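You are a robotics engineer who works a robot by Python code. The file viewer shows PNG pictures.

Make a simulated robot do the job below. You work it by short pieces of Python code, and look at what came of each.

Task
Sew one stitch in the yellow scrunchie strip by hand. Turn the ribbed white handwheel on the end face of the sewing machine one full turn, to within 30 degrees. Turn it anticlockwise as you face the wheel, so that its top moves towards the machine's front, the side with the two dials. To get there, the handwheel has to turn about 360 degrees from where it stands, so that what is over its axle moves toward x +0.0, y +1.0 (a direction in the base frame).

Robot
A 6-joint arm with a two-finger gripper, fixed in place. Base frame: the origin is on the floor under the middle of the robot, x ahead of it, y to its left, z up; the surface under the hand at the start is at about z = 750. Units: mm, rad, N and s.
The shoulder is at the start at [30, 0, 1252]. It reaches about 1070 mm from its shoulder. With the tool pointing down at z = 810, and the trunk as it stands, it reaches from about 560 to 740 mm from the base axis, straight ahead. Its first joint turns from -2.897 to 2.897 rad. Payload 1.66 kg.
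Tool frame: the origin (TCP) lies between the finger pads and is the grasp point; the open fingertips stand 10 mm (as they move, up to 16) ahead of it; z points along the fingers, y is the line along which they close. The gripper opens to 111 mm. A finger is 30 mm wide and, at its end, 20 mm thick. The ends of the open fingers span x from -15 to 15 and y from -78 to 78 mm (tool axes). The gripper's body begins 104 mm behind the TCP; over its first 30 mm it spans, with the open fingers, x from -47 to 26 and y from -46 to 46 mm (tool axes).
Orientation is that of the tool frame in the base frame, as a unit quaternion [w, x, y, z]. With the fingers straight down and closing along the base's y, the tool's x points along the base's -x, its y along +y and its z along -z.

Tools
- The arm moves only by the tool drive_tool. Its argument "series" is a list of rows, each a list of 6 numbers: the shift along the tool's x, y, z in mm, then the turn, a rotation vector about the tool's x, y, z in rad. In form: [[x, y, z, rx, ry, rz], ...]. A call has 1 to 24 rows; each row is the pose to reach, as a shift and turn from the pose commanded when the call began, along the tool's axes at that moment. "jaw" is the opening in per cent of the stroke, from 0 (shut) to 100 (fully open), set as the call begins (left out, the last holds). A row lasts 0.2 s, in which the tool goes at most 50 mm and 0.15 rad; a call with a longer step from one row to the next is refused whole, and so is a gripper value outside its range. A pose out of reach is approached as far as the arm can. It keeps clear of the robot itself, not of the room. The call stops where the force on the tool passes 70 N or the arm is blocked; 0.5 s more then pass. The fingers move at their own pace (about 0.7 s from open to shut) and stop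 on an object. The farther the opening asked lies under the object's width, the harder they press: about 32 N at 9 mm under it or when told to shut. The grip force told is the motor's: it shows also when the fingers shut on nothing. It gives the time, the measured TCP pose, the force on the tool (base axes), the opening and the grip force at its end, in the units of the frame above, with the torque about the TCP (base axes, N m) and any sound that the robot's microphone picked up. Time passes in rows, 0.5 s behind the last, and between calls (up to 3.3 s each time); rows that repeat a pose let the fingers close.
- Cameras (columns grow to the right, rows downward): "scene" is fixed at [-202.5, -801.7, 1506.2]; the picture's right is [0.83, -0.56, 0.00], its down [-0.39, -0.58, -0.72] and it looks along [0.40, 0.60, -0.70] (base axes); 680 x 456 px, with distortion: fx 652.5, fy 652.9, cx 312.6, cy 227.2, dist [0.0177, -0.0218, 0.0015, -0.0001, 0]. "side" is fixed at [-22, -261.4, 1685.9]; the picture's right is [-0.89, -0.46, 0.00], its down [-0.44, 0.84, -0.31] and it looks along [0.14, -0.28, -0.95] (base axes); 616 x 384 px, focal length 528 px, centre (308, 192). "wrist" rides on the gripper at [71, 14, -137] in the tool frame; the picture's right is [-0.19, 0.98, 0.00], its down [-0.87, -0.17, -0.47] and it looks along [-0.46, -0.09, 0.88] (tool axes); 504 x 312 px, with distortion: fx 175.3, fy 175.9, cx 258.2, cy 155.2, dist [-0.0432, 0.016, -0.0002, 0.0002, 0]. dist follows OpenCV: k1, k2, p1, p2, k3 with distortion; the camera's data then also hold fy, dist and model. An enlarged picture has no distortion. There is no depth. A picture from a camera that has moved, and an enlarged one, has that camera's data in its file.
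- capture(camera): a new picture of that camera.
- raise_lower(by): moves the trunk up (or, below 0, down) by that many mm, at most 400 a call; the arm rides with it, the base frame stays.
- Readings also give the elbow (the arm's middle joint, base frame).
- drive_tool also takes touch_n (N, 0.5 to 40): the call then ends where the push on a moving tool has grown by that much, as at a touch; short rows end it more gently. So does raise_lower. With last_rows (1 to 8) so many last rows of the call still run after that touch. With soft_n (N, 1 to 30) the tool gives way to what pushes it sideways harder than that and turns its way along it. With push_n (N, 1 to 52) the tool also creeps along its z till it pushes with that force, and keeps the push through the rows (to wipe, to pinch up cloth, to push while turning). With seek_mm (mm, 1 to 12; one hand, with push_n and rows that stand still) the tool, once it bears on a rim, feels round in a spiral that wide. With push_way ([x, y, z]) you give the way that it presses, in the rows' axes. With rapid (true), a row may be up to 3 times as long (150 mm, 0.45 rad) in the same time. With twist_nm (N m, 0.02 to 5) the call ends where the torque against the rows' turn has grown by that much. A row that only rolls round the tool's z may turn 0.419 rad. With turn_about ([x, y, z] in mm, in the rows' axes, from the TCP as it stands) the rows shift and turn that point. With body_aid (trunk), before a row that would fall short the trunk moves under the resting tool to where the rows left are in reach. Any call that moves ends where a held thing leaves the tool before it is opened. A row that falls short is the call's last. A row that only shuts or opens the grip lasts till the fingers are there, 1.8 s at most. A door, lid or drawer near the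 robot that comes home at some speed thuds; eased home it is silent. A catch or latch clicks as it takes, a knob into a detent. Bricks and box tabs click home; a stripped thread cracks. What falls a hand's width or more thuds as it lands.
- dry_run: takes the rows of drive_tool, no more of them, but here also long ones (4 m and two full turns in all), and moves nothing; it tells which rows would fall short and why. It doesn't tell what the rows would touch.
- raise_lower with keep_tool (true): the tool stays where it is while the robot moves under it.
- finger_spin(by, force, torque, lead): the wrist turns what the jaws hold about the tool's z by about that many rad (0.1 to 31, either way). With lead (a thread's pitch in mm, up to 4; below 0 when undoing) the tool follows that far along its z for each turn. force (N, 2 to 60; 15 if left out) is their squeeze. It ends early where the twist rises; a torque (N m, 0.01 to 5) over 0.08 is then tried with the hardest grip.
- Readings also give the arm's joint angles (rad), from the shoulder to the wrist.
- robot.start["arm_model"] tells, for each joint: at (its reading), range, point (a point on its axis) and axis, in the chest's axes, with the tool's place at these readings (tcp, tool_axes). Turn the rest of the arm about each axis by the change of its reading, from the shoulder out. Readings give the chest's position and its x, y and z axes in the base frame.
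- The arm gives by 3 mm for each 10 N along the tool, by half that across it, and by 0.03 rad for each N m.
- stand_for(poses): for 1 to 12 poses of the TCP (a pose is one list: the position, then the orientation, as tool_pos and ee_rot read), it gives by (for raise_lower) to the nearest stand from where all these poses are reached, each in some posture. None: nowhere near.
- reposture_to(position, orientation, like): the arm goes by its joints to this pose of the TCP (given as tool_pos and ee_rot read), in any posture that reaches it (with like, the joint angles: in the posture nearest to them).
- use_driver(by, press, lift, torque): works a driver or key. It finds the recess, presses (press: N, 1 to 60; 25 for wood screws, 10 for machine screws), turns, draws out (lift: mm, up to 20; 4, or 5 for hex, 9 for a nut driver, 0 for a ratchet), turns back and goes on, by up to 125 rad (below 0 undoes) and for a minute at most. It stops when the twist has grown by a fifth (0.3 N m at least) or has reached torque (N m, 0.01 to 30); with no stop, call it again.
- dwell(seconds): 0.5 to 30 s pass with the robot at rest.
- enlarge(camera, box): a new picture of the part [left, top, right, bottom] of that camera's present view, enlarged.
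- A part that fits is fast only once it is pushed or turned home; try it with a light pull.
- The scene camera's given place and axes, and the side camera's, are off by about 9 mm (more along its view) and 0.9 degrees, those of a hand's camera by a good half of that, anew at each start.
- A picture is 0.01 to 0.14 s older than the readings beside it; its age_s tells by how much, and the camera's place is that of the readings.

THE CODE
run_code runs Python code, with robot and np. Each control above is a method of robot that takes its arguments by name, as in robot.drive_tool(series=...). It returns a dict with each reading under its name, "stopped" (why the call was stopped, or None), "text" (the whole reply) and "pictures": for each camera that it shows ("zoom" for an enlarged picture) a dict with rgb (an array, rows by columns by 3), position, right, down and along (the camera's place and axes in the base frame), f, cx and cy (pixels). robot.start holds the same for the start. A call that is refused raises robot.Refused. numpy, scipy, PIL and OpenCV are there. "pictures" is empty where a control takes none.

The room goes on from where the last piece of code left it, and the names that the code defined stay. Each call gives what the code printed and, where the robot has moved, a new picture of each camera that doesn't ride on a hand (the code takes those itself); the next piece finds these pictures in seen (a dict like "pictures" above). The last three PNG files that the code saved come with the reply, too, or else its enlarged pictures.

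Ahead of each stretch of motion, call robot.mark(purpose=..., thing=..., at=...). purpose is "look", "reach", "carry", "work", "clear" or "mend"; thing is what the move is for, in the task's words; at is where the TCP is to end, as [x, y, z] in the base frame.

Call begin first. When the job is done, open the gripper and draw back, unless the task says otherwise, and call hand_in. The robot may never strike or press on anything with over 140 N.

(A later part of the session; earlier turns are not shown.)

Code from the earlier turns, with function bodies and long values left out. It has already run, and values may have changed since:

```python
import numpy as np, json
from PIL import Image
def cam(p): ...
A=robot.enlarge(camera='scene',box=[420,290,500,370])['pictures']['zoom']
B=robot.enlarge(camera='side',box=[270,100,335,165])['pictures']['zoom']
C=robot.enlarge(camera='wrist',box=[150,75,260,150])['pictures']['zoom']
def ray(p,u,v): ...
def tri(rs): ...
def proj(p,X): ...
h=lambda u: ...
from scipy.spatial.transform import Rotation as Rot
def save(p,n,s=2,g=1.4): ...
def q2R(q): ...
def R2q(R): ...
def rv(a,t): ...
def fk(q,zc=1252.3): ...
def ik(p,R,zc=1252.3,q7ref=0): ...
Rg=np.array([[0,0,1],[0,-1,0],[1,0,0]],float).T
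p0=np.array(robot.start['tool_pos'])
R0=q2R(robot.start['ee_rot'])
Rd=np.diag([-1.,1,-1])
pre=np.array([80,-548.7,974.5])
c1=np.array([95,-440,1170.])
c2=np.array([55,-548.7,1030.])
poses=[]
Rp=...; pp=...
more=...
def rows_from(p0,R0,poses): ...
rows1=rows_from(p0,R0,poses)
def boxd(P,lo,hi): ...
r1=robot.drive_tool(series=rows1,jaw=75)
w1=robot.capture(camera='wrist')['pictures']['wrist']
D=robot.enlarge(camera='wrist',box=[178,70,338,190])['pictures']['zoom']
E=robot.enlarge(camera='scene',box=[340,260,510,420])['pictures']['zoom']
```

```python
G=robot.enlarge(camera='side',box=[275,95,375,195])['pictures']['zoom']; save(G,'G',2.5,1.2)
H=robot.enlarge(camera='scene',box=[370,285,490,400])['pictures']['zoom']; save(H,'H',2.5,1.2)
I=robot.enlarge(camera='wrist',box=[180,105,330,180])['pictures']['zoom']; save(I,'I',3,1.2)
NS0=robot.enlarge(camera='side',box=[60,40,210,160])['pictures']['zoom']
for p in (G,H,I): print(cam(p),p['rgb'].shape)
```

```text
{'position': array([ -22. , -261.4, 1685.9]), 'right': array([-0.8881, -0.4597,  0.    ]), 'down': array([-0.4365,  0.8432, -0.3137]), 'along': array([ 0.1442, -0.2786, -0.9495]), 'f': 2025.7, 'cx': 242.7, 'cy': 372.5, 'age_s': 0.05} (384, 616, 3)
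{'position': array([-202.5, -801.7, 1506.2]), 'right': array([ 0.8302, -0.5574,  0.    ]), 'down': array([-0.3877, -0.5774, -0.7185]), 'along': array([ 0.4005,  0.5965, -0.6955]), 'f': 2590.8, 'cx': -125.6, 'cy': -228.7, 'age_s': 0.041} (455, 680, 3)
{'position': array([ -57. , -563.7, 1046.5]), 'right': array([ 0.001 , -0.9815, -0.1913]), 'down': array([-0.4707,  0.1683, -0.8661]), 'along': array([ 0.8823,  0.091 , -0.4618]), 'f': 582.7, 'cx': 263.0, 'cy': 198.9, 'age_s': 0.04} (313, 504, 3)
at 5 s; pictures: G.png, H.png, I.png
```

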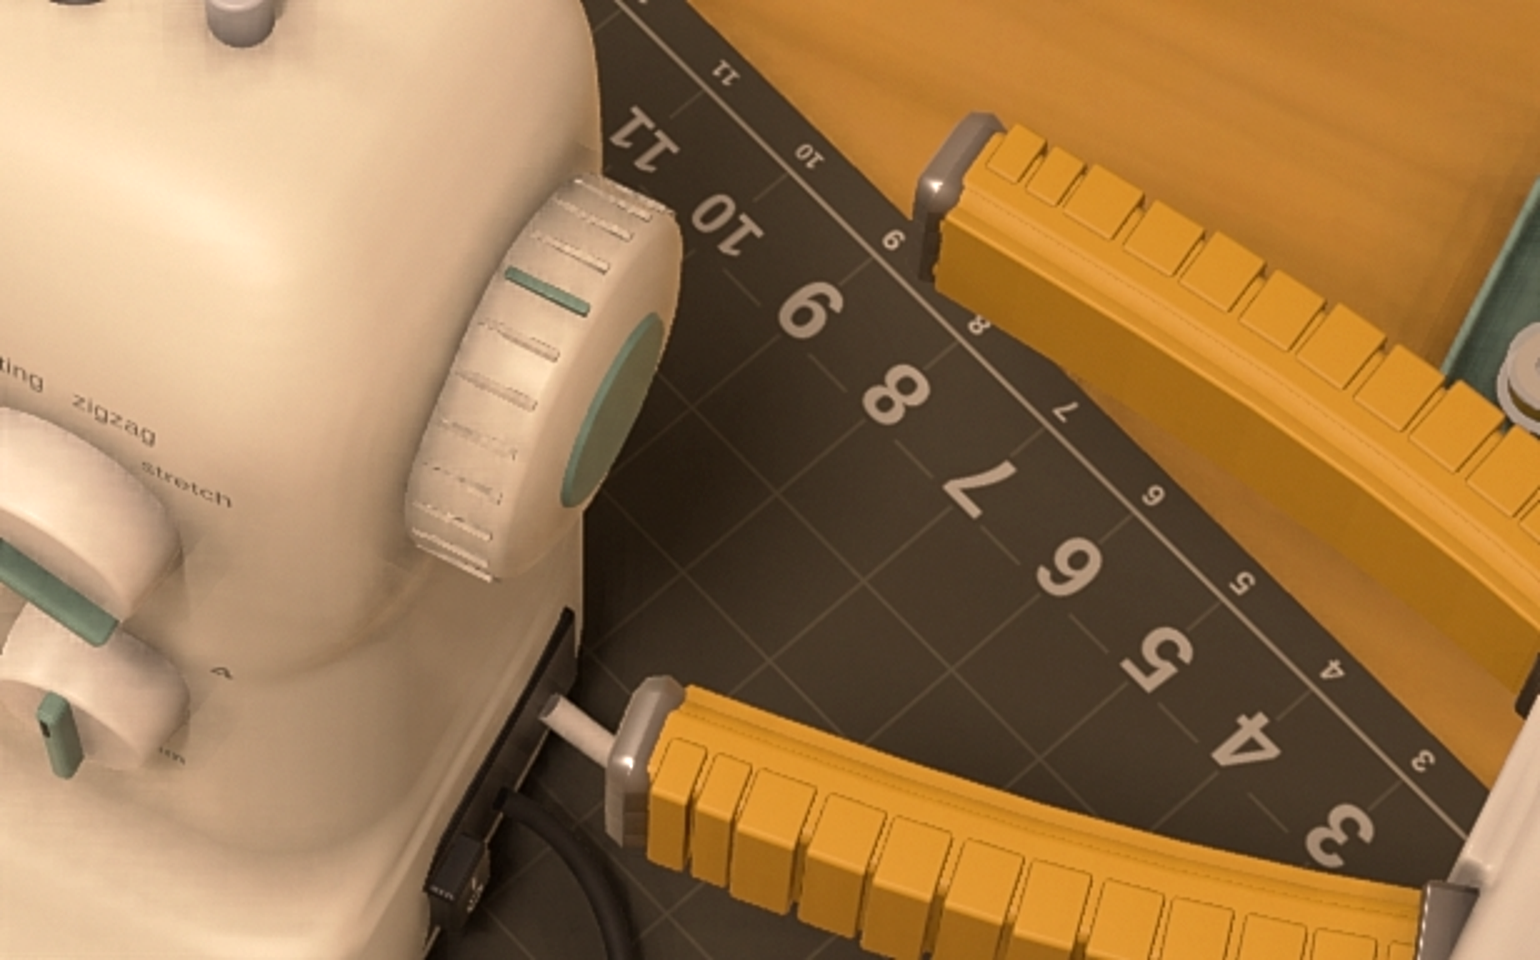

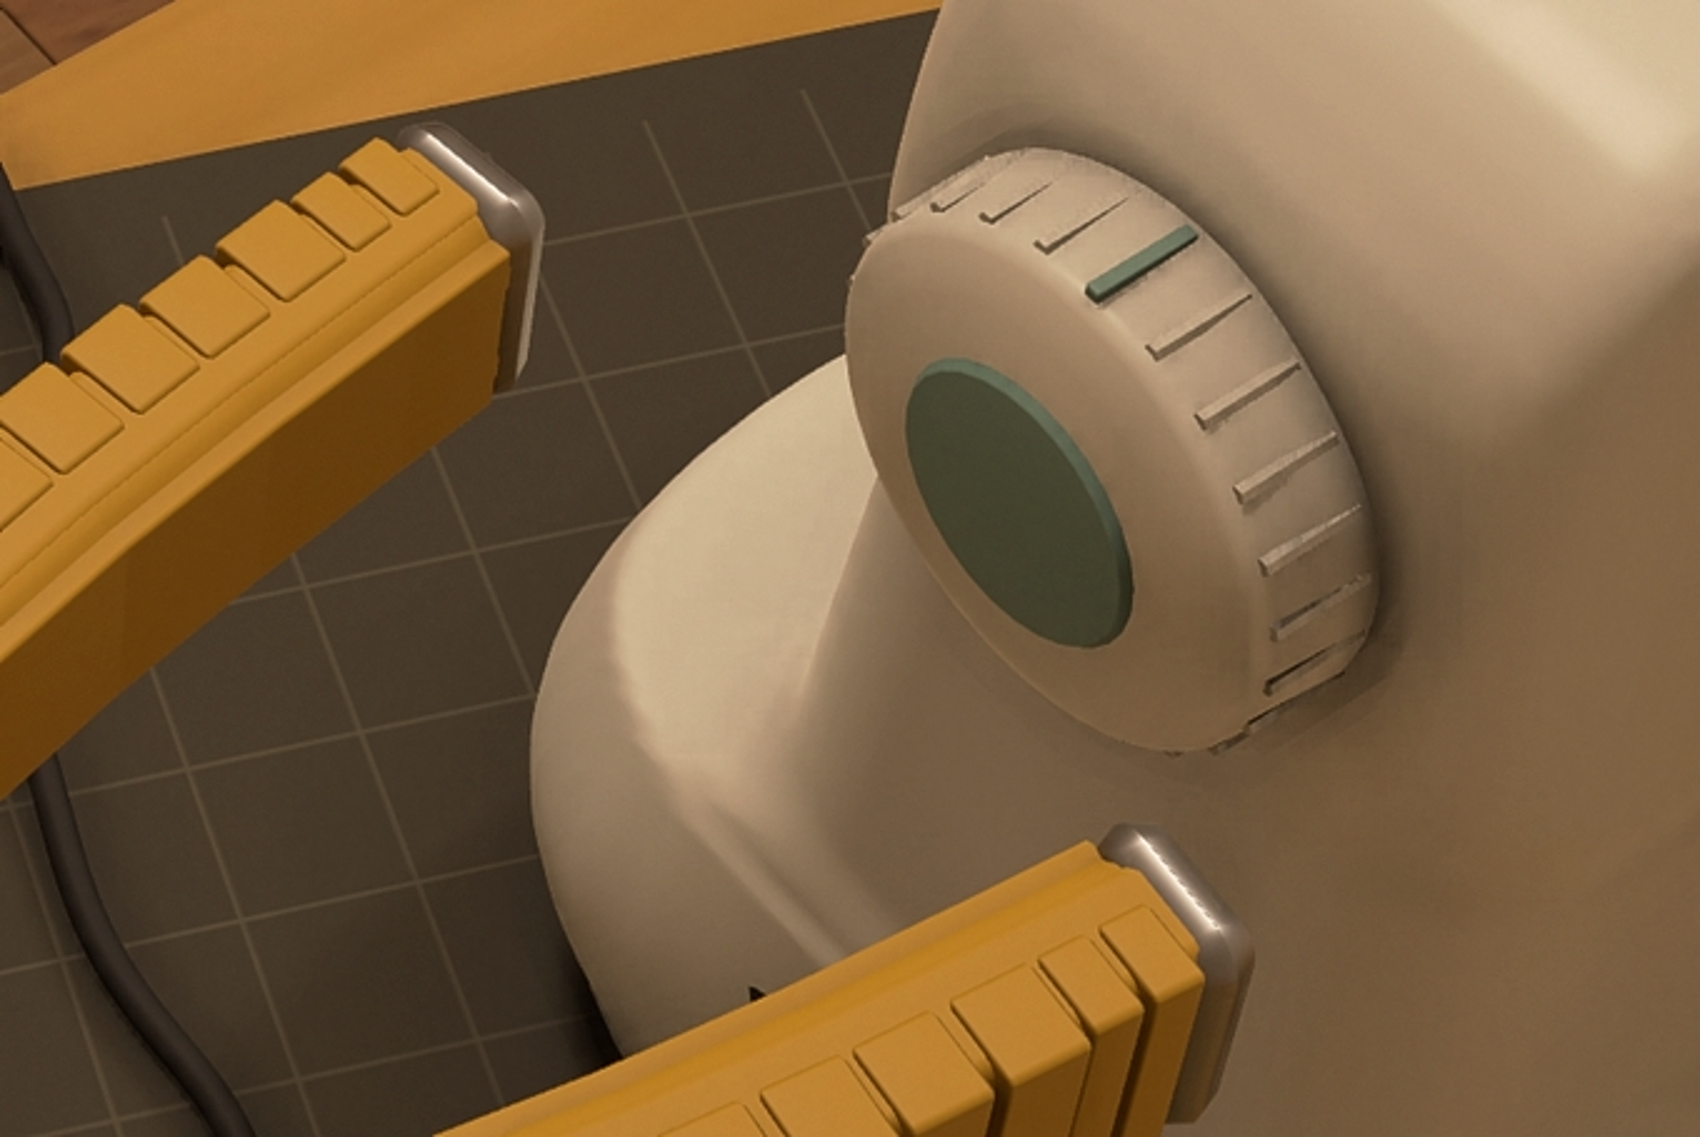

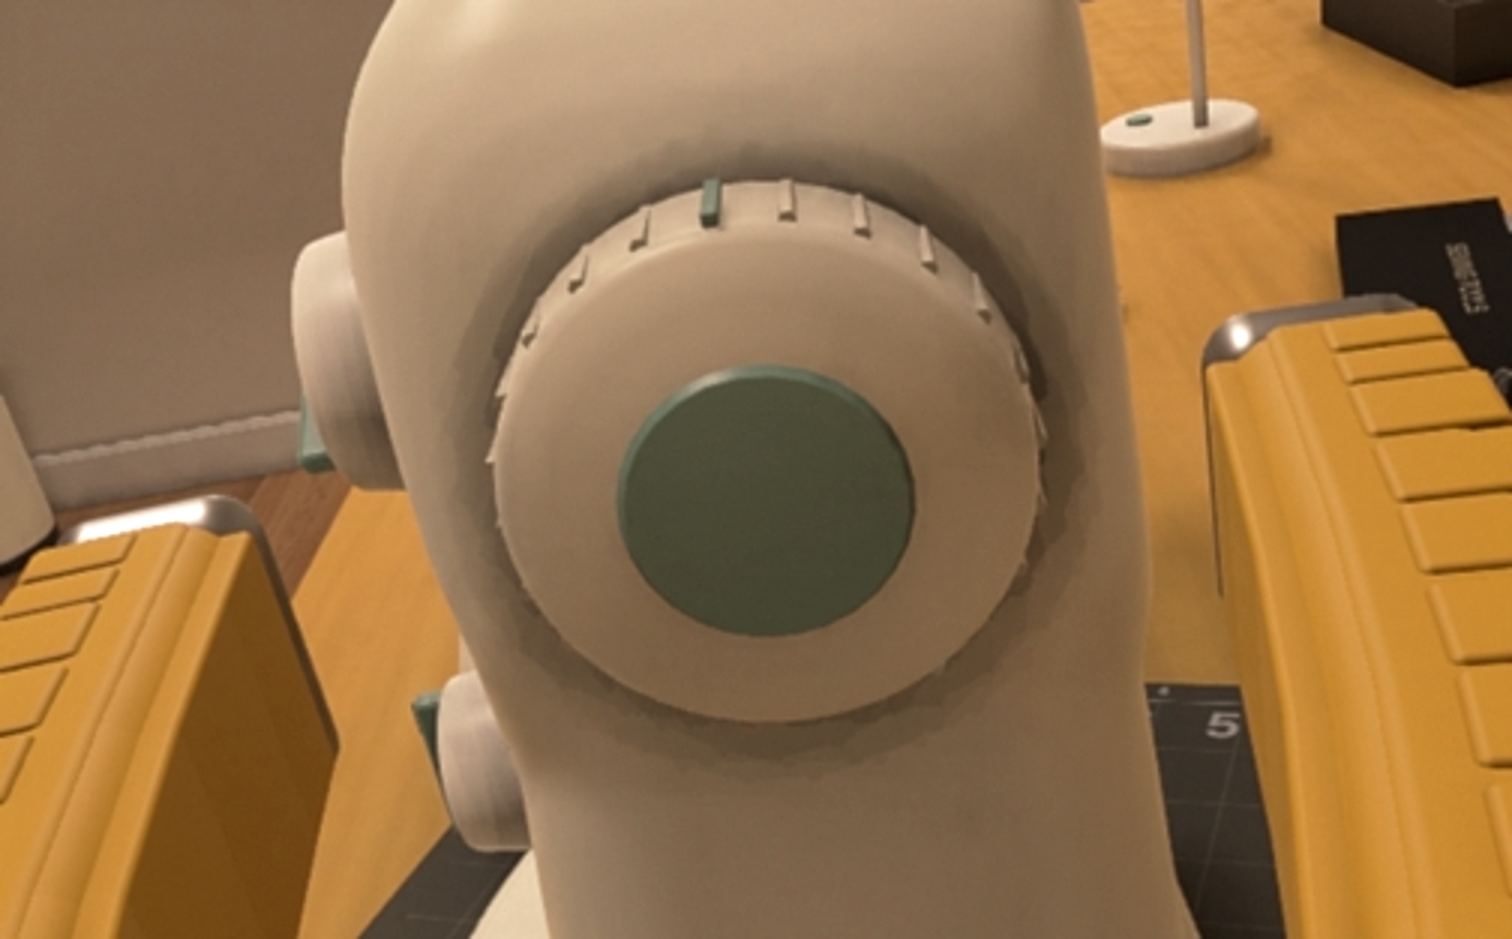

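```python
import cv2
from scipy.optimize import least_squares
p1=np.array(r1['tool_pos']); R1=q2R(r1['ee_rot'])
views={'H':(H,2.5,'scene',None),'G':(G,2.5,'side',None),'I':(I,3,'wrist',R1),'C':(C,2,'wrist',R0),'A':(A,2,'scene',None),'B':(B,2,'side',None)}
def hub_contour(p):
    im=cv2.GaussianBlur(p['rgb'].astype(np.float32),(0,0),0.8); im=cv2.resize(im,None,fx=4,fy=4,interpolation=cv2.INTER_CUBIC)
    g=(im[...,1]-im[...,0])/(im.sum(-1)+1)
    m=(g>-0.015).astype('uint8')
    m=cv2.morphologyEx(m,cv2.MORPH_OPEN,np.ones((7,7),'uint8'))
    return m
hubc={}
for k,seed in {'H':(1018,505),'G':(615,410),'I':(766,505)}.items():
    p,s,_,_=views[k]; m=hub_contour(p); n,lab=cv2.connectedComponents(m)
    l=lab[int(seed[1]/s*4),int(seed[0]/s*4)]
    c=max(cv2.findContours((lab==l).astype('uint8'),cv2.RETR_EXTERNAL,cv2.CHAIN_APPROX_NONE)[0],key=len)[:,0,:]
    c=(c+0.5)/4-0.5; hubc[k]=c[::max(1,len(c)//40)]
    print(k,l,len(c),(c.min(0)+.5)*s,(c.max(0)+.5)*s)
ribs={'H':{0:(1093,291),1:(1152,349),2:(1202,418),3:(1240,489),4:(1265,563),5:(1275,630),6:(1270,686),-1:(1041,244),-2:(986,216),-3:(936,206),-4:(895,215)},
'I':{0:(708,218),1:(786,212),2:(862,228),3:(929,262),4:(986,314),-1:(636,240),-2:(574,283),-3:(528,339)},
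'G':{0:(588,308),1:(607,266),2:(632,235),3:(651,214),-1:(558,354),-2:(535,405),-3:(515,453),-4:(500,497),-5:(491,537)},
'C':{0:(248,241),-1:(288,236),-2:(322,228),-3:(355,218),-4:(384,208),-5:(407,198),1:(219,246),2:(195,250)}}
ribin={'H':(1191,230),'G':(507,272),'I':(712,180),'C':(270,298)}
# finger points: (id, sign x, sign y(tool), view, px)
fp=[(0,1,-1,'H',(508,250)),(0,1,-1,'I',(250,534)),(0,1,-1,'G',(690,686)),(0,-1,-1,'H',(492,400)),(0,-1,-1,'I',(338,750)),
(0,1,1,'H',(1090,842)),(0,1,1,'I',(1207,368)),(0,1,1,'G',(942,222)),(0,-1,1,'G',(936,290)),
(1,1,-1,'H',(437,190)),(1,1,-1,'G',(668,740)),(1,1,-1,'I',(135,535)),(1,1,1,'H',(1145,903)),(1,1,1,'G',(987,165)),(1,1,1,'I',(1323,325)),
(2,1,-1,'H',(402,213)),(2,1,-1,'G',(705,748)),(2,1,-1,'I',(125,560)),(2,1,1,'H',(1102,927)),(2,1,1,'G',(1018,183)),(2,1,1,'I',(1335,350))]
def adj(p,name,Rt,x):
    i={'scene':0,'side':6,'wrist':12}[name]; dt=x[i:i+3]; dr=x[i+3:i+6]
    if name=='wrist': dt=Rt@dt; dr=Rt@dr
    M=Rot.from_rotvec(dr).as_matrix(); q=dict(p); q['position']=p['position']+dt
    for a in('right','down','along'): q[a]=M@p[a]
    return q
def wheel(x):
    c=x[18:21]; Rw=rv([0,0,1],x[21])@rv([0,1,0],x[22]); return c,Rw
def wp(x,ax,r,th):
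    c,Rw=wheel(x); th=np.atleast_1d(th); return c+(Rw@np.stack([ax+0*th,-r*np.sin(th),r*np.cos(th)])).T
def res(x,verbose=False):
    rh,thk,rr,axo,axi,ph,dph=x[23:30]; out=[]
    cams={k:adj(v[0],v[2],v[3],x) for k,v in views.items()}
    px=lambda k,uv:(np.array(uv)+.5)/views[k][1]-.5
    for k,d in ribs.items():
        for j,uv in d.items(): out+=list((proj(cams[k],wp(x,axo,rr,ph+j*dph))[0]-px(k,uv))/1.0)
    for k,uv in ribin.items(): out+=list((proj(cams[k],wp(x,axi,rr,ph))[0]-px(k,uv))/1.0)
    t=np.linspace(0,2*np.pi,120,endpoint=False)
    for k,c in hubc.items():
        P=np.vstack([proj(cams[k],wp(x,0,rh,t)),proj(cams[k],wp(x,thk,rh,t))]); m=P.mean(0)
        ang=np.linspace(0,2*np.pi,24,endpoint=False); N=np.stack([np.cos(ang),np.sin(ang)])
        out+=list(((P@N).max(0)-(c@N).max(0))/1.0)
    n0=len(out)
    for i,sx,sy,k,uv in fp:
        X=p1+R1@(x[30+3*i:33+3*i]*np.array([sx,sy,1])); out+=list((proj(cams[k],X)[0]-px(k,uv))/1.2)
    if verbose: print('wheel rms',np.std(out[:n0]),'finger',np.round(out[n0:],1))
    out+=list(x[0:3]/6)+list(x[3:6]/0.01)+list(x[6:9]/6)+list(x[9:12]/0.01)+list(x[12:15]/3)+list(x[15:18]/0.006)
    return np.array(out)
x0=np.r_[np.zeros(18),125,-548.7,974.5,0,0,16,1.5,31.5,5,18,0,np.pi/12,13,43,8,15,52,7,15,52,2]
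sol=least_squares(res,x0,loss='soft_l1',x_scale='jac'); x=sol.x; res(x,True)
sd=np.sqrt(np.diag(np.linalg.inv(sol.jac.T@sol.jac)))
np.set_printoptions(suppress=True,linewidth=160)
print('cams',x[:18].round(3)); print('hub',x[18:21].round(2),sd[18:21].round(2),'yaw,pitch',x[21:23].round(4),sd[21:23].round(4))
print('rh,thk,rr,axo,axi,ph,dph',x[23:30].round(3)); print('finger pts',x[30:].reshape(3,3).round(1))
```

```text
H 2 1536 [912.1875 359.6875] [1127.1875  640.9375]
G 0 8621 [0.3125 0.3125] [1539.6875  959.6875]
I 3 1059 [619.875 366.375] [907.125 630.375]
wheel rms 106.7212042643678 finger [ 0.8  1.6  0.5  0.2 -0.8  0.4  0.6 -0.4 -1.1  1.9 -0.3 -0.5 -0.5 -0.3
  2.1 -2.   0.9 -0.5  0.6 -0.5  1.  -0.1  0.   0.   0.3  0.7  0.7 -0.5
 -1.   0.2  0.6  0.6 -0.2  1.3 -0.7  0.1 -0.2  0.3  0.  -0.7 -1.6 -0.4]
cams [ -0.812  -5.418   6.716   0.005   0.017  -0.004  -3.931   4.383 -17.731  -0.013  -0.009   0.004  -1.505   2.388   7.518  -0.001   0.002  -0.006]
hub [ 125.54 -548.1   965.47] [1.02 0.18 0.45] yaw,pitch [-0.0006 -0.0174] [0.0052 0.0108]
rh,thk,rr,axo,axi,ph,dph [15.754  1.922 30.985  6.685 19.471  0.002  0.264]
finger pts [[12.1 42.9 11.8]
 [14.9 52.2  9.8]
 [14.8 51.6  4.7]]
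at 5 s; pictures: none, as the robot has not moved
```

```python
def seg(k,seed,ref):
    p,s,_,_=views[k]
    im=cv2.GaussianBlur(p['rgb'].astype(np.float32),(0,0),0.7); im=cv2.resize(im,None,fx=4,fy=4,interpolation=cv2.INTER_CUBIC)
    at=lambda uv:im[int(uv[1]/s*4)-6:int(uv[1]/s*4)+6,int(uv[0]/s*4)-6:int(uv[0]/s*4)+6].mean((0,1))
    a,b=at(seed),at(ref); g=im[...,0]-im[...,1]; thr=((a[0]-a[1])+(b[0]-b[1]))/2
    m=(g<thr)
    if k=='G': m&=im[...,1]>(a[1]*0.68)
    m=cv2.morphologyEx(m.astype('uint8'),cv2.MORPH_OPEN,np.ones((11,11),'uint8'))
    n,lab=cv2.connectedComponents(m); l=lab[int(seed[1]/s*4),int(seed[0]/s*4)]
    c=max(cv2.findContours((lab==l).astype('uint8'),cv2.RETR_EXTERNAL,cv2.CHAIN_APPROX_NONE)[0],key=len)[:,0,:]
    c=(c+0.5)/4-0.5; print(k,a,b,(c.min(0)+.5)*s,(c.max(0)+.5)*s); return c
for k,(sd_,rf) in {'H':((1018,505),(1190,640)),'G':((615,410),(545,480)),'I':((766,505),(766,675))}.items(): hubc[k]=seg(k,sd_,rf)
sol=least_squares(res,x0,loss='soft_l1',x_scale='jac'); x=sol.x; res(x,True)
sd=np.sqrt(np.diag(np.linalg.inv(sol.jac.T@sol.jac)))
print('cams',x[:18].round(3)); print('hub',x[18:21].round(2),sd[18:21].round(2),'yaw,pitch',x[21:23].round(4),sd[21:23].round(4))
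print('rh,thk,rr,axo,axi,ph,dph',x[23:30].round(3)); print('finger pts',x[30:].reshape(3,3).round(1))
from PIL import ImageDraw
for k in 'HGI':
    p,s,nm,Rt=views[k]; q=adj(p,nm,Rt,x); im=Image.open(k+'.png'); dr=ImageDraw.Draw(im)
    t=np.linspace(0,2*np.pi,72,endpoint=False)
    for ax,r,col in((0,x[23],'red'),(x[26],x[25],'blue'),(x[27],x[25],'cyan')):
        for u,v in (proj(q,wp(x,ax,r,t))+.5)*s: dr.ellipse([u-2,v-2,u+2,v+2],fill=col)
    for i in range(3):
        for sx in(1,-1):
            for sy in (1,-1):
                u,v=(proj(q,p1+R1@(x[30+3*i:33+3*i]*np.array([sx,sy,1])))[0]+.5)*s; dr.ellipse([u-3,v-3,u+3,v+3],fill='lime')
    im.save(k+'o.png')
```

```text
H [57.187134 55.775223 37.5698  ] [95.37426  73.47069  49.718586] [906.5625 357.1875] [1133.4375  647.8125]
G [83.86162  75.50941  52.754547] [145.52824  116.17786   87.702995] [560.3125 314.0625] [661.5625 507.1875]
I [61.347446 60.606873 42.915733] [102.111465  79.33374   56.108643] [616.125 364.125] [913.875 636.375]
wheel rms 0.6528062046499193 finger [ 0.5  1.8  0.8  0.2 -0.9 -0.4 -0.3 -0.2 -1.1  1.2 -0.3 -0.6  0.  -0.2  1.2 -1.1 -0.1 -0.8  0.1 -0.6  1.  -0.9 -0.  -0.   0.5  0.5 -0.   0.5 -0.   0.2 -0.
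  0.4 -0.3  0.5 -0.9  0.1 -0.1  0.2 -0.8  0.3 -0.6 -0.5]
cams [-6.626 -5.382 -0.456  0.007  0.004 -0.005  0.845  1.611 -7.549 -0.005  0.     0.006 -2.186  2.017  8.146 -0.001  0.004 -0.007]
hub [ 126.68 -547.94  964.9 ] [0.98 0.14 0.39] yaw,pitch [0.0045 0.0022] [0.0042 0.0085]
rh,thk,rr,axo,axi,ph,dph [16.378  0.761 31.371  5.301 18.066  0.002  0.258]
finger pts [[11.9 42.7 11.9]
 [14.7 52.1  9.8]
 [14.6 51.5  4.7]]
at 5 s; pictures: Ho.png, Go.png, Io.png
```

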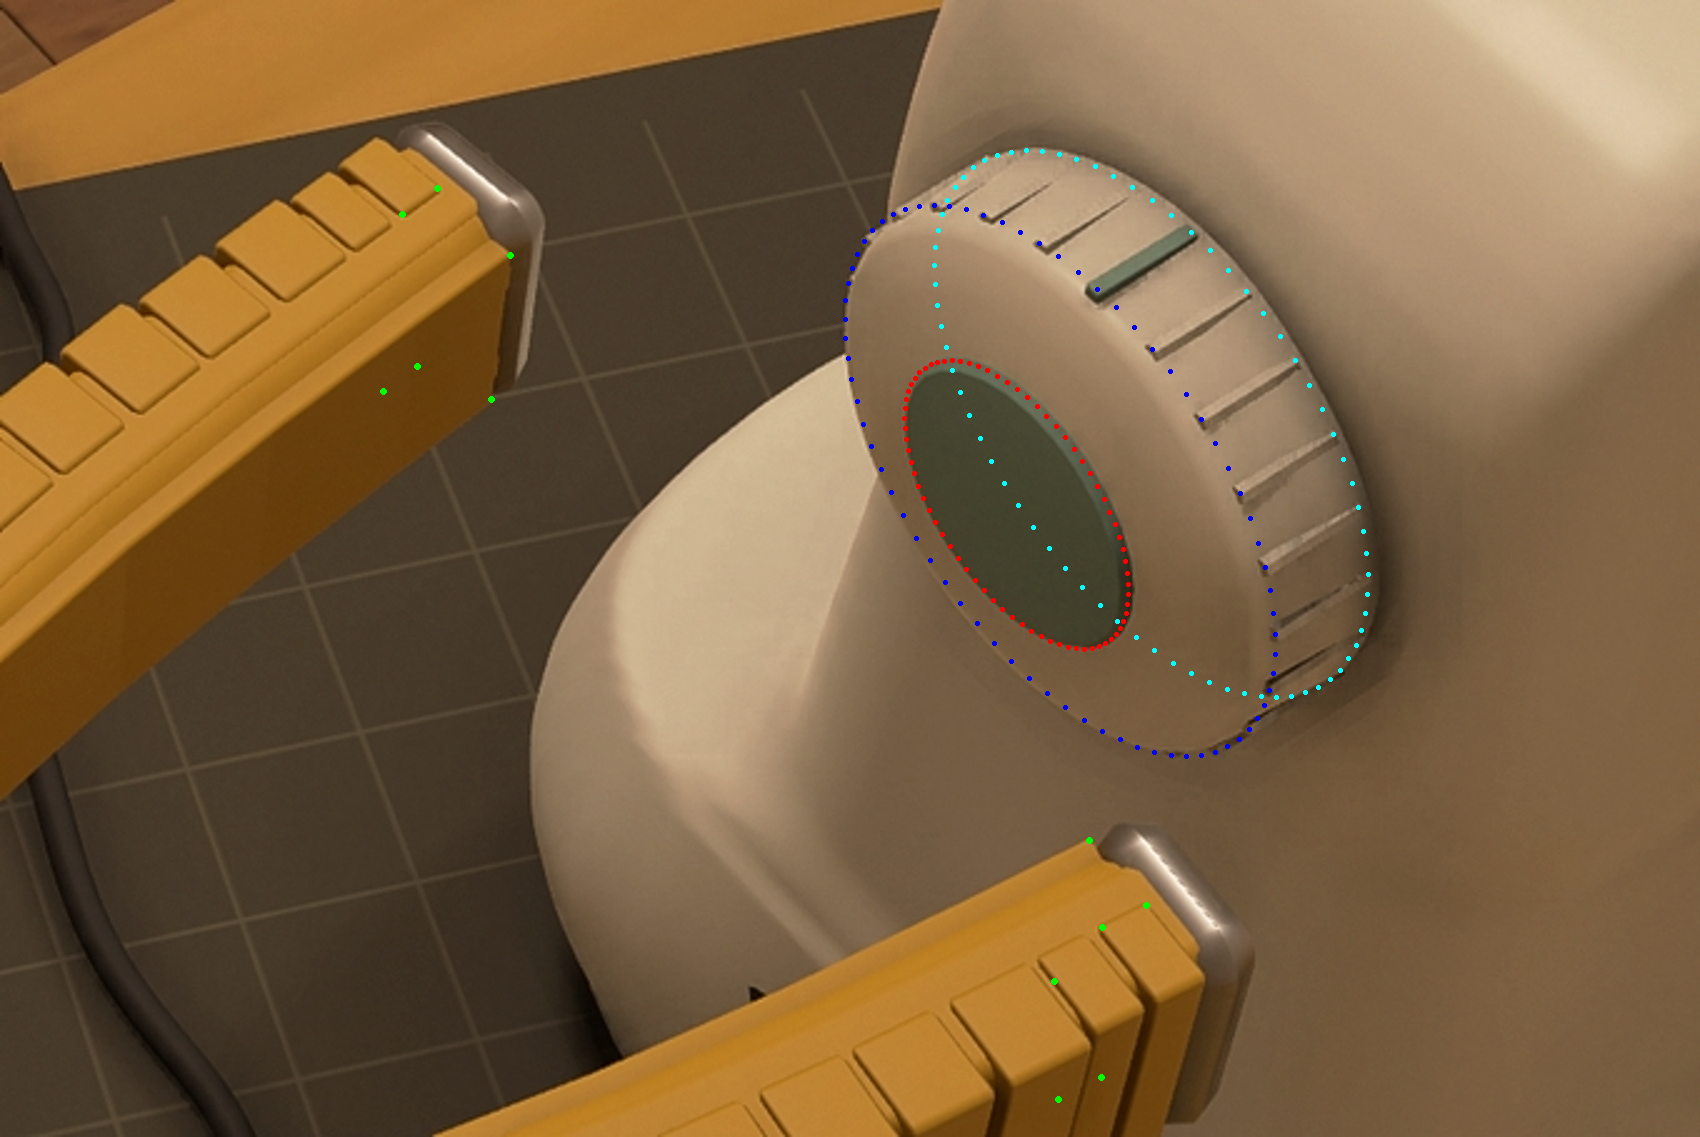

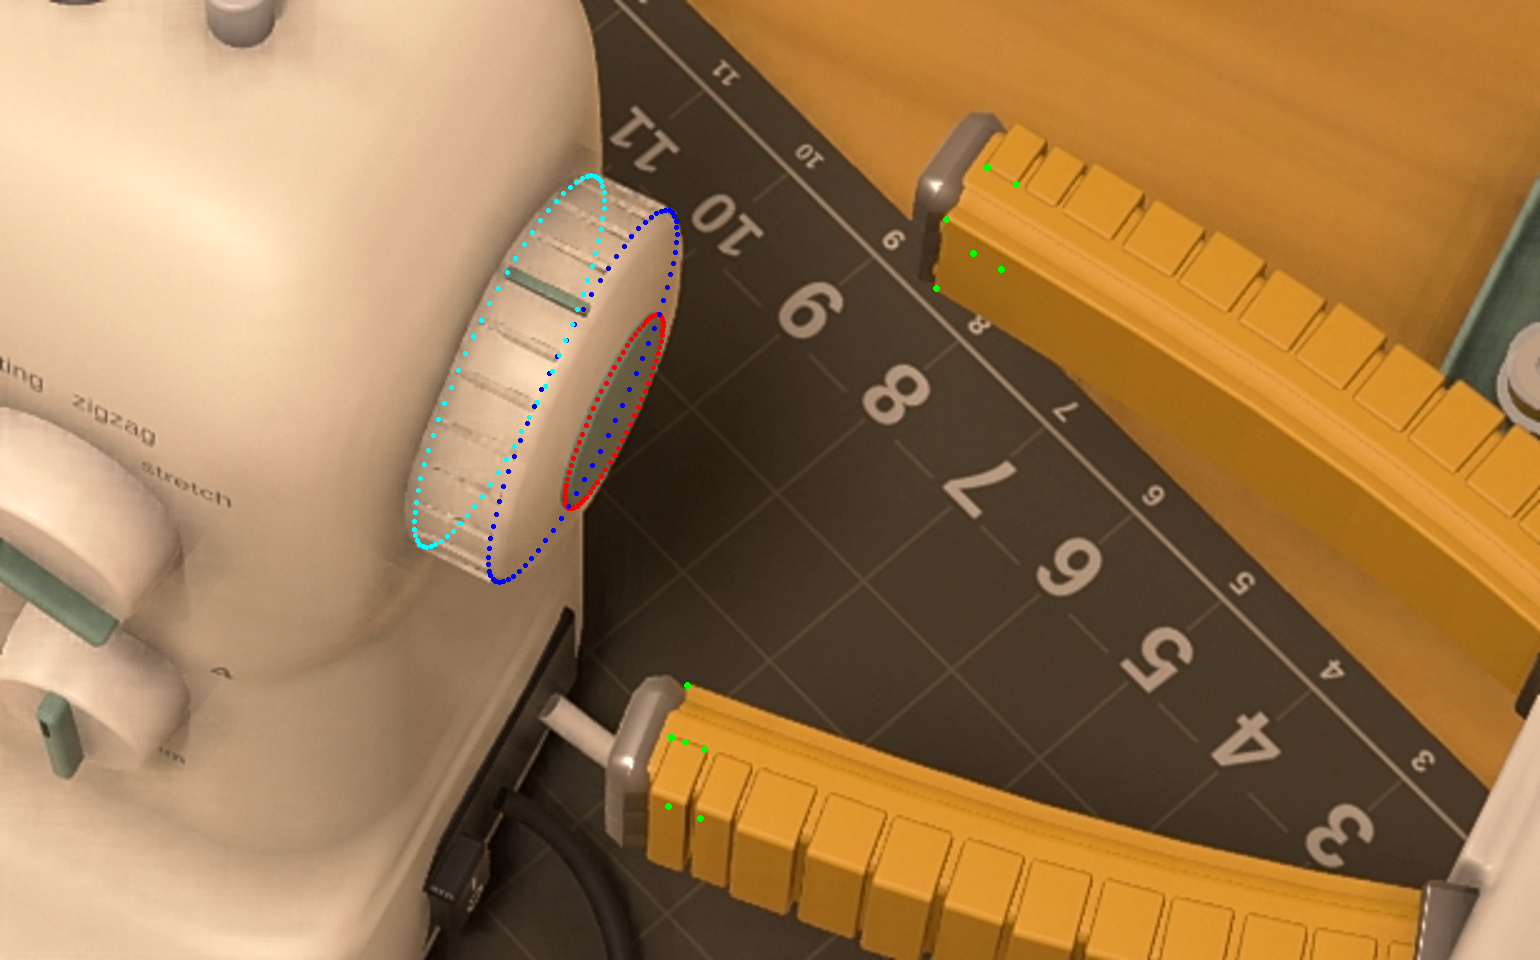

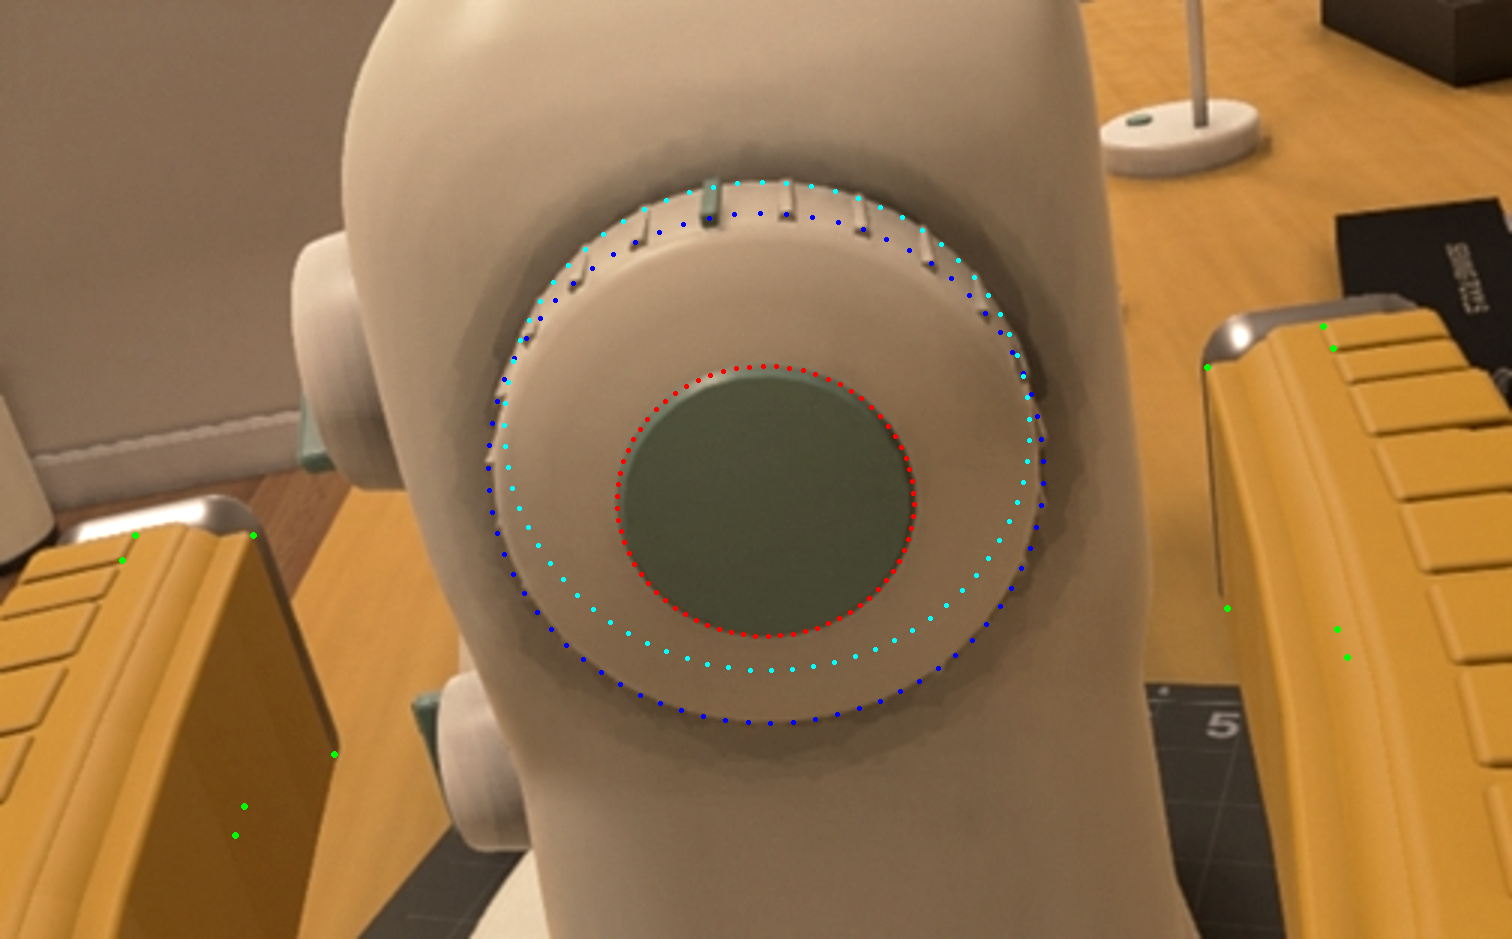

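```python
xb=x.copy()
Wf=robot.enlarge(camera='wrist',box=[215,165,315,255])['pictures']['zoom']; save(Wf,'Wf',2.5,1.3)
Sf=robot.enlarge(camera='side',box=[270,130,340,205])['pictures']['zoom']; save(Sf,'Sf',2.5,1.3)
grasp=np.array([126.0,-547.9,964.9])
pc,Rc=poses[-1]
app=[]
for i in range(1,9):
    t=i/8; e=0.4*t+0.6*(3*t*t-2*t**3); ez=min(1,e/0.8); ez=3*ez*ez-2*ez**3
    app.append((np.array([pc[0]+(grasp[0]-pc[0])*e,pc[1]+(grasp[1]-pc[1])*ez,pc[2]+(grasp[2]-pc[2])*ez]),Rg))
for p,R in app: print(p.round(1),ik(p,R).round(3))
print(robot.dry_run(series=rows_from(pc,Rc,app+[(grasp,Rg@rv([0,0,1],-a)) for a in np.linspace(0,np.pi,9)]))['text'])
```

```text
[  83.5 -548.7  974.3] [1.915 1.439 0.    2.813 1.571 1.915 1.571]
[  88.9 -548.6  973.1] [1.906 1.441 0.    2.819 1.571 1.906 1.571]
[  95.6 -548.4  970.8] [1.895 1.445 0.    2.826 1.571 1.895 1.571]
[ 103.  -548.2  967.9] [1.883 1.45  0.    2.835 1.571 1.883 1.571]
[ 110.4 -548.   965.7] [1.871 1.454 0.    2.843 1.571 1.871 1.571]
[ 117.1 -547.9  964.9] [1.86  1.454 0.    2.849 1.571 1.86  1.571]
[ 122.5 -547.9  964.9] [1.851 1.453 0.    2.853 1.571 1.851 1.571]
[ 126.  -547.9  964.9] [1.845 1.452 0.    2.856 1.571 1.845 1.571]
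every row is in reach
at 5 s; pictures: scene, side, Wf.png, Sf.png
```

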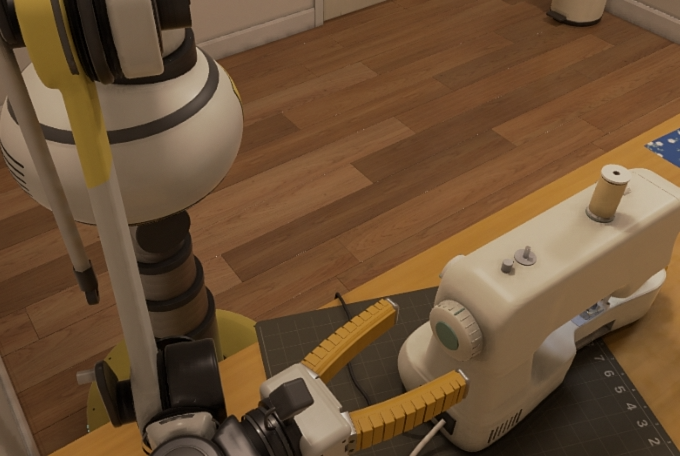

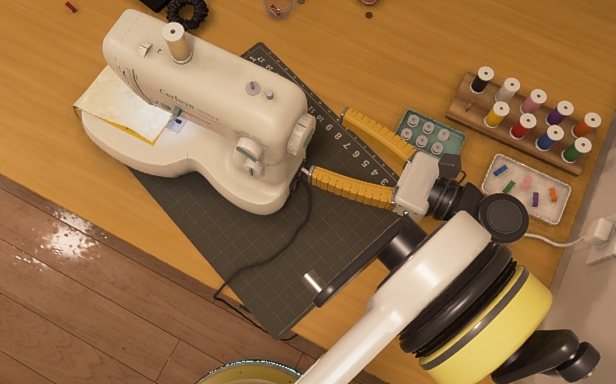

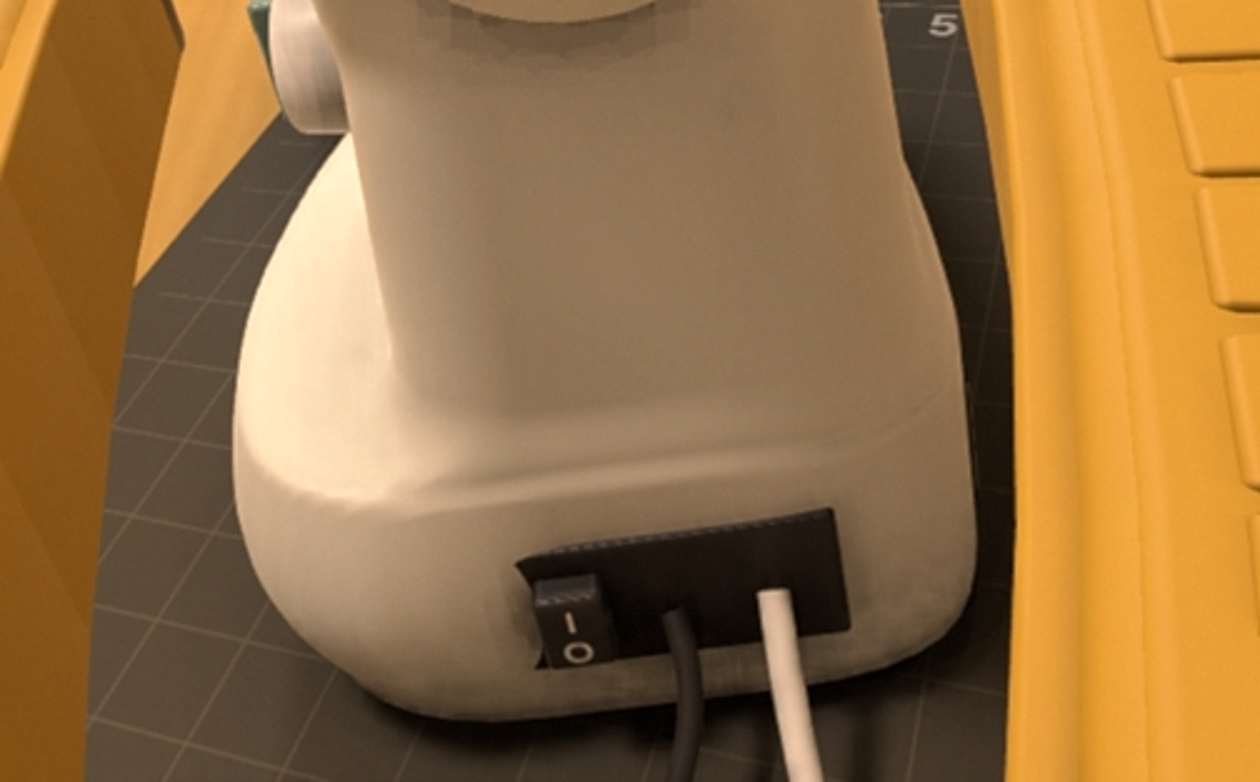

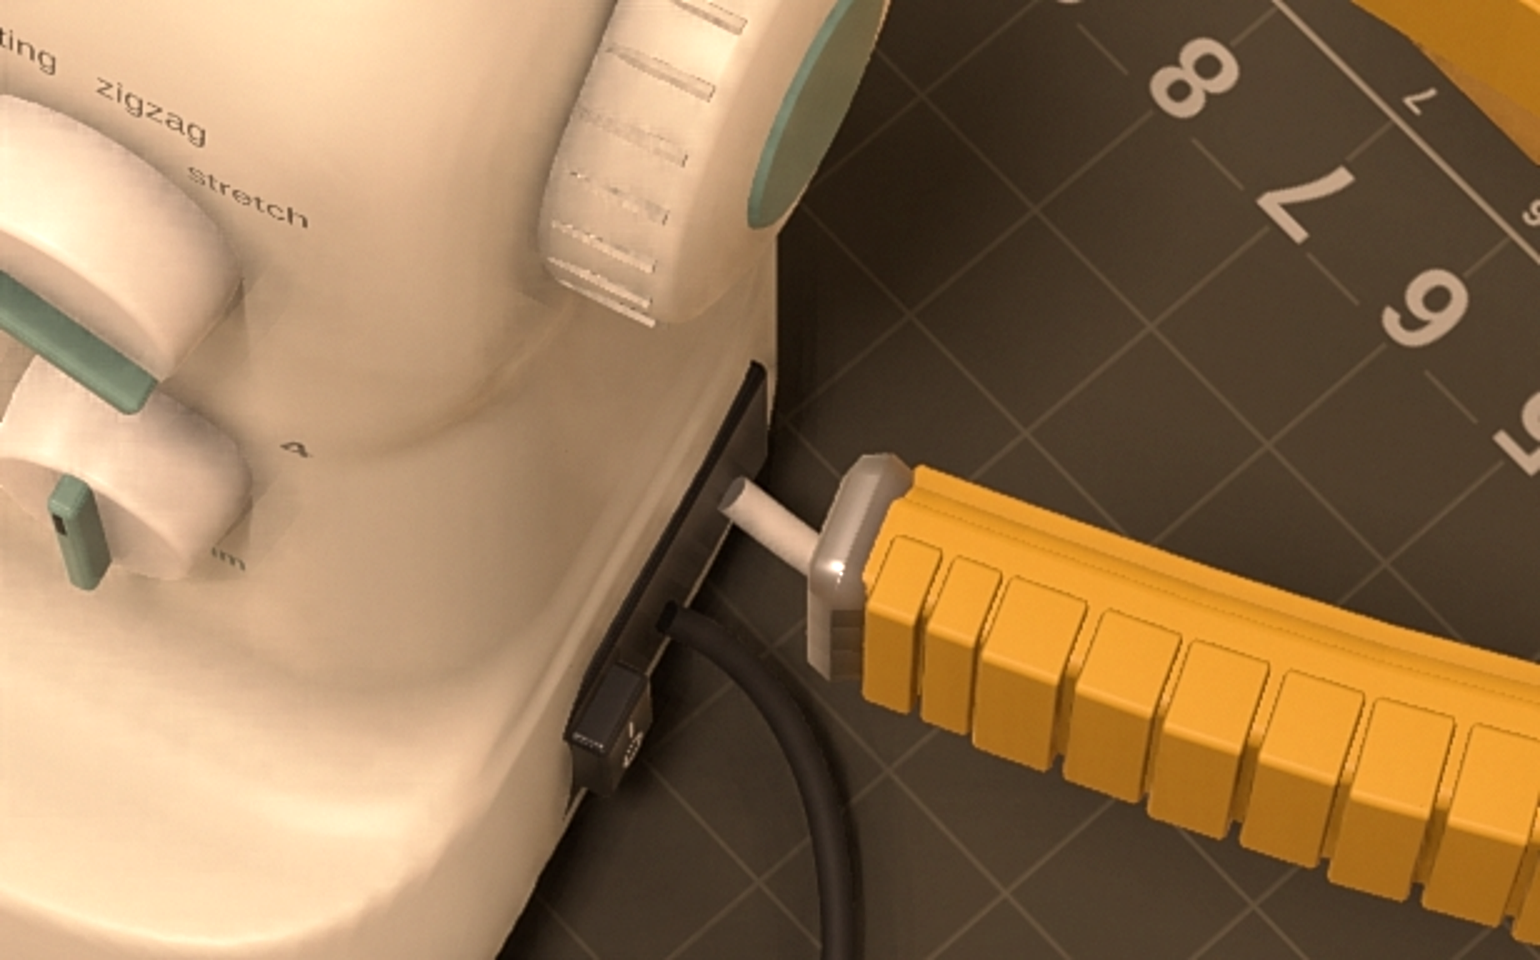

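```python
hh=lambda u,s:(u+.5)/s-.5
print('socket corner',tri([ray(adj(Wf,'wrist',R1,xb),hh(832,2.5),hh(510,2.5)),ray(adj(Sf,'side',None,xb),hh(765,2.5),hh(370,2.5))]))
gcmd=grasp-np.array([0.5,0.2,-0.2])
app=[]
for i in range(1,9):
    t=i/8; e=0.6*t+0.4*(3*t*t-2*t**3); ez=min(1,e/0.8); ez=3*ez*ez-2*ez**3
    app.append((np.array([pc[0]+(gcmd[0]-pc[0])*e,pc[1]+(gcmd[1]-pc[1])*ez,pc[2]+(gcmd[2]-pc[2])*ez]),Rg))
robot.mark(purpose='reach',thing='ribbed white handwheel',at=[float(v) for v in grasp])
r2=robot.drive_tool(series=rows_from(pc,Rc,app),touch_n=6)
print(r2['text'])
pc,Rc=app[-1]
G2=robot.enlarge(camera='side',box=[265,90,355,190])['pictures']['zoom']; save(G2,'G2',2.5,1.2)
H2=robot.enlarge(camera='scene',box=[400,275,510,385])['pictures']['zoom']; save(H2,'H2',2.5,1.2)
I2=robot.enlarge(camera='wrist',box=[180,110,330,200])['pictures']['zoom']; save(I2,'I2',3,1.2)
```

```text
socket corner (array([ 146.22950553, -570.83223415,  811.18956761]), [array([ 0.1, -0.3,  0.1]), array([-0.1,  0.3, -0.1])])
time: 7.6
tool_pos: [126.0, -547.2, 964.1]
ee_rot: [0.0, 0.707, 0.001, 0.707]
ft_force: [0.0, -0.4, -0.5]
moment: [-0.01, 0.02, -0.03]
opening: 83.1
gripper_force: 0.7
joint angles: [1.845, 1.452, 0.0, 2.857, 1.571, 1.847, 1.569]
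elbow: [-68.8, -357.9, 1296.4]
joints allow a turn about the tool's z of: [1.396, -4.538]
trunk travel left (down, up): [-250.0, 340.0]
chest position: [0.3, 0.1, 1252.6]
chest axes: [[1.0, 0.0, -0.0002], [0.0, 1.0, 0.0], [0.0002, 0.0, 1.0]]
at 8 s; pictures: scene, side, G2.png, H2.png, I2.png
```

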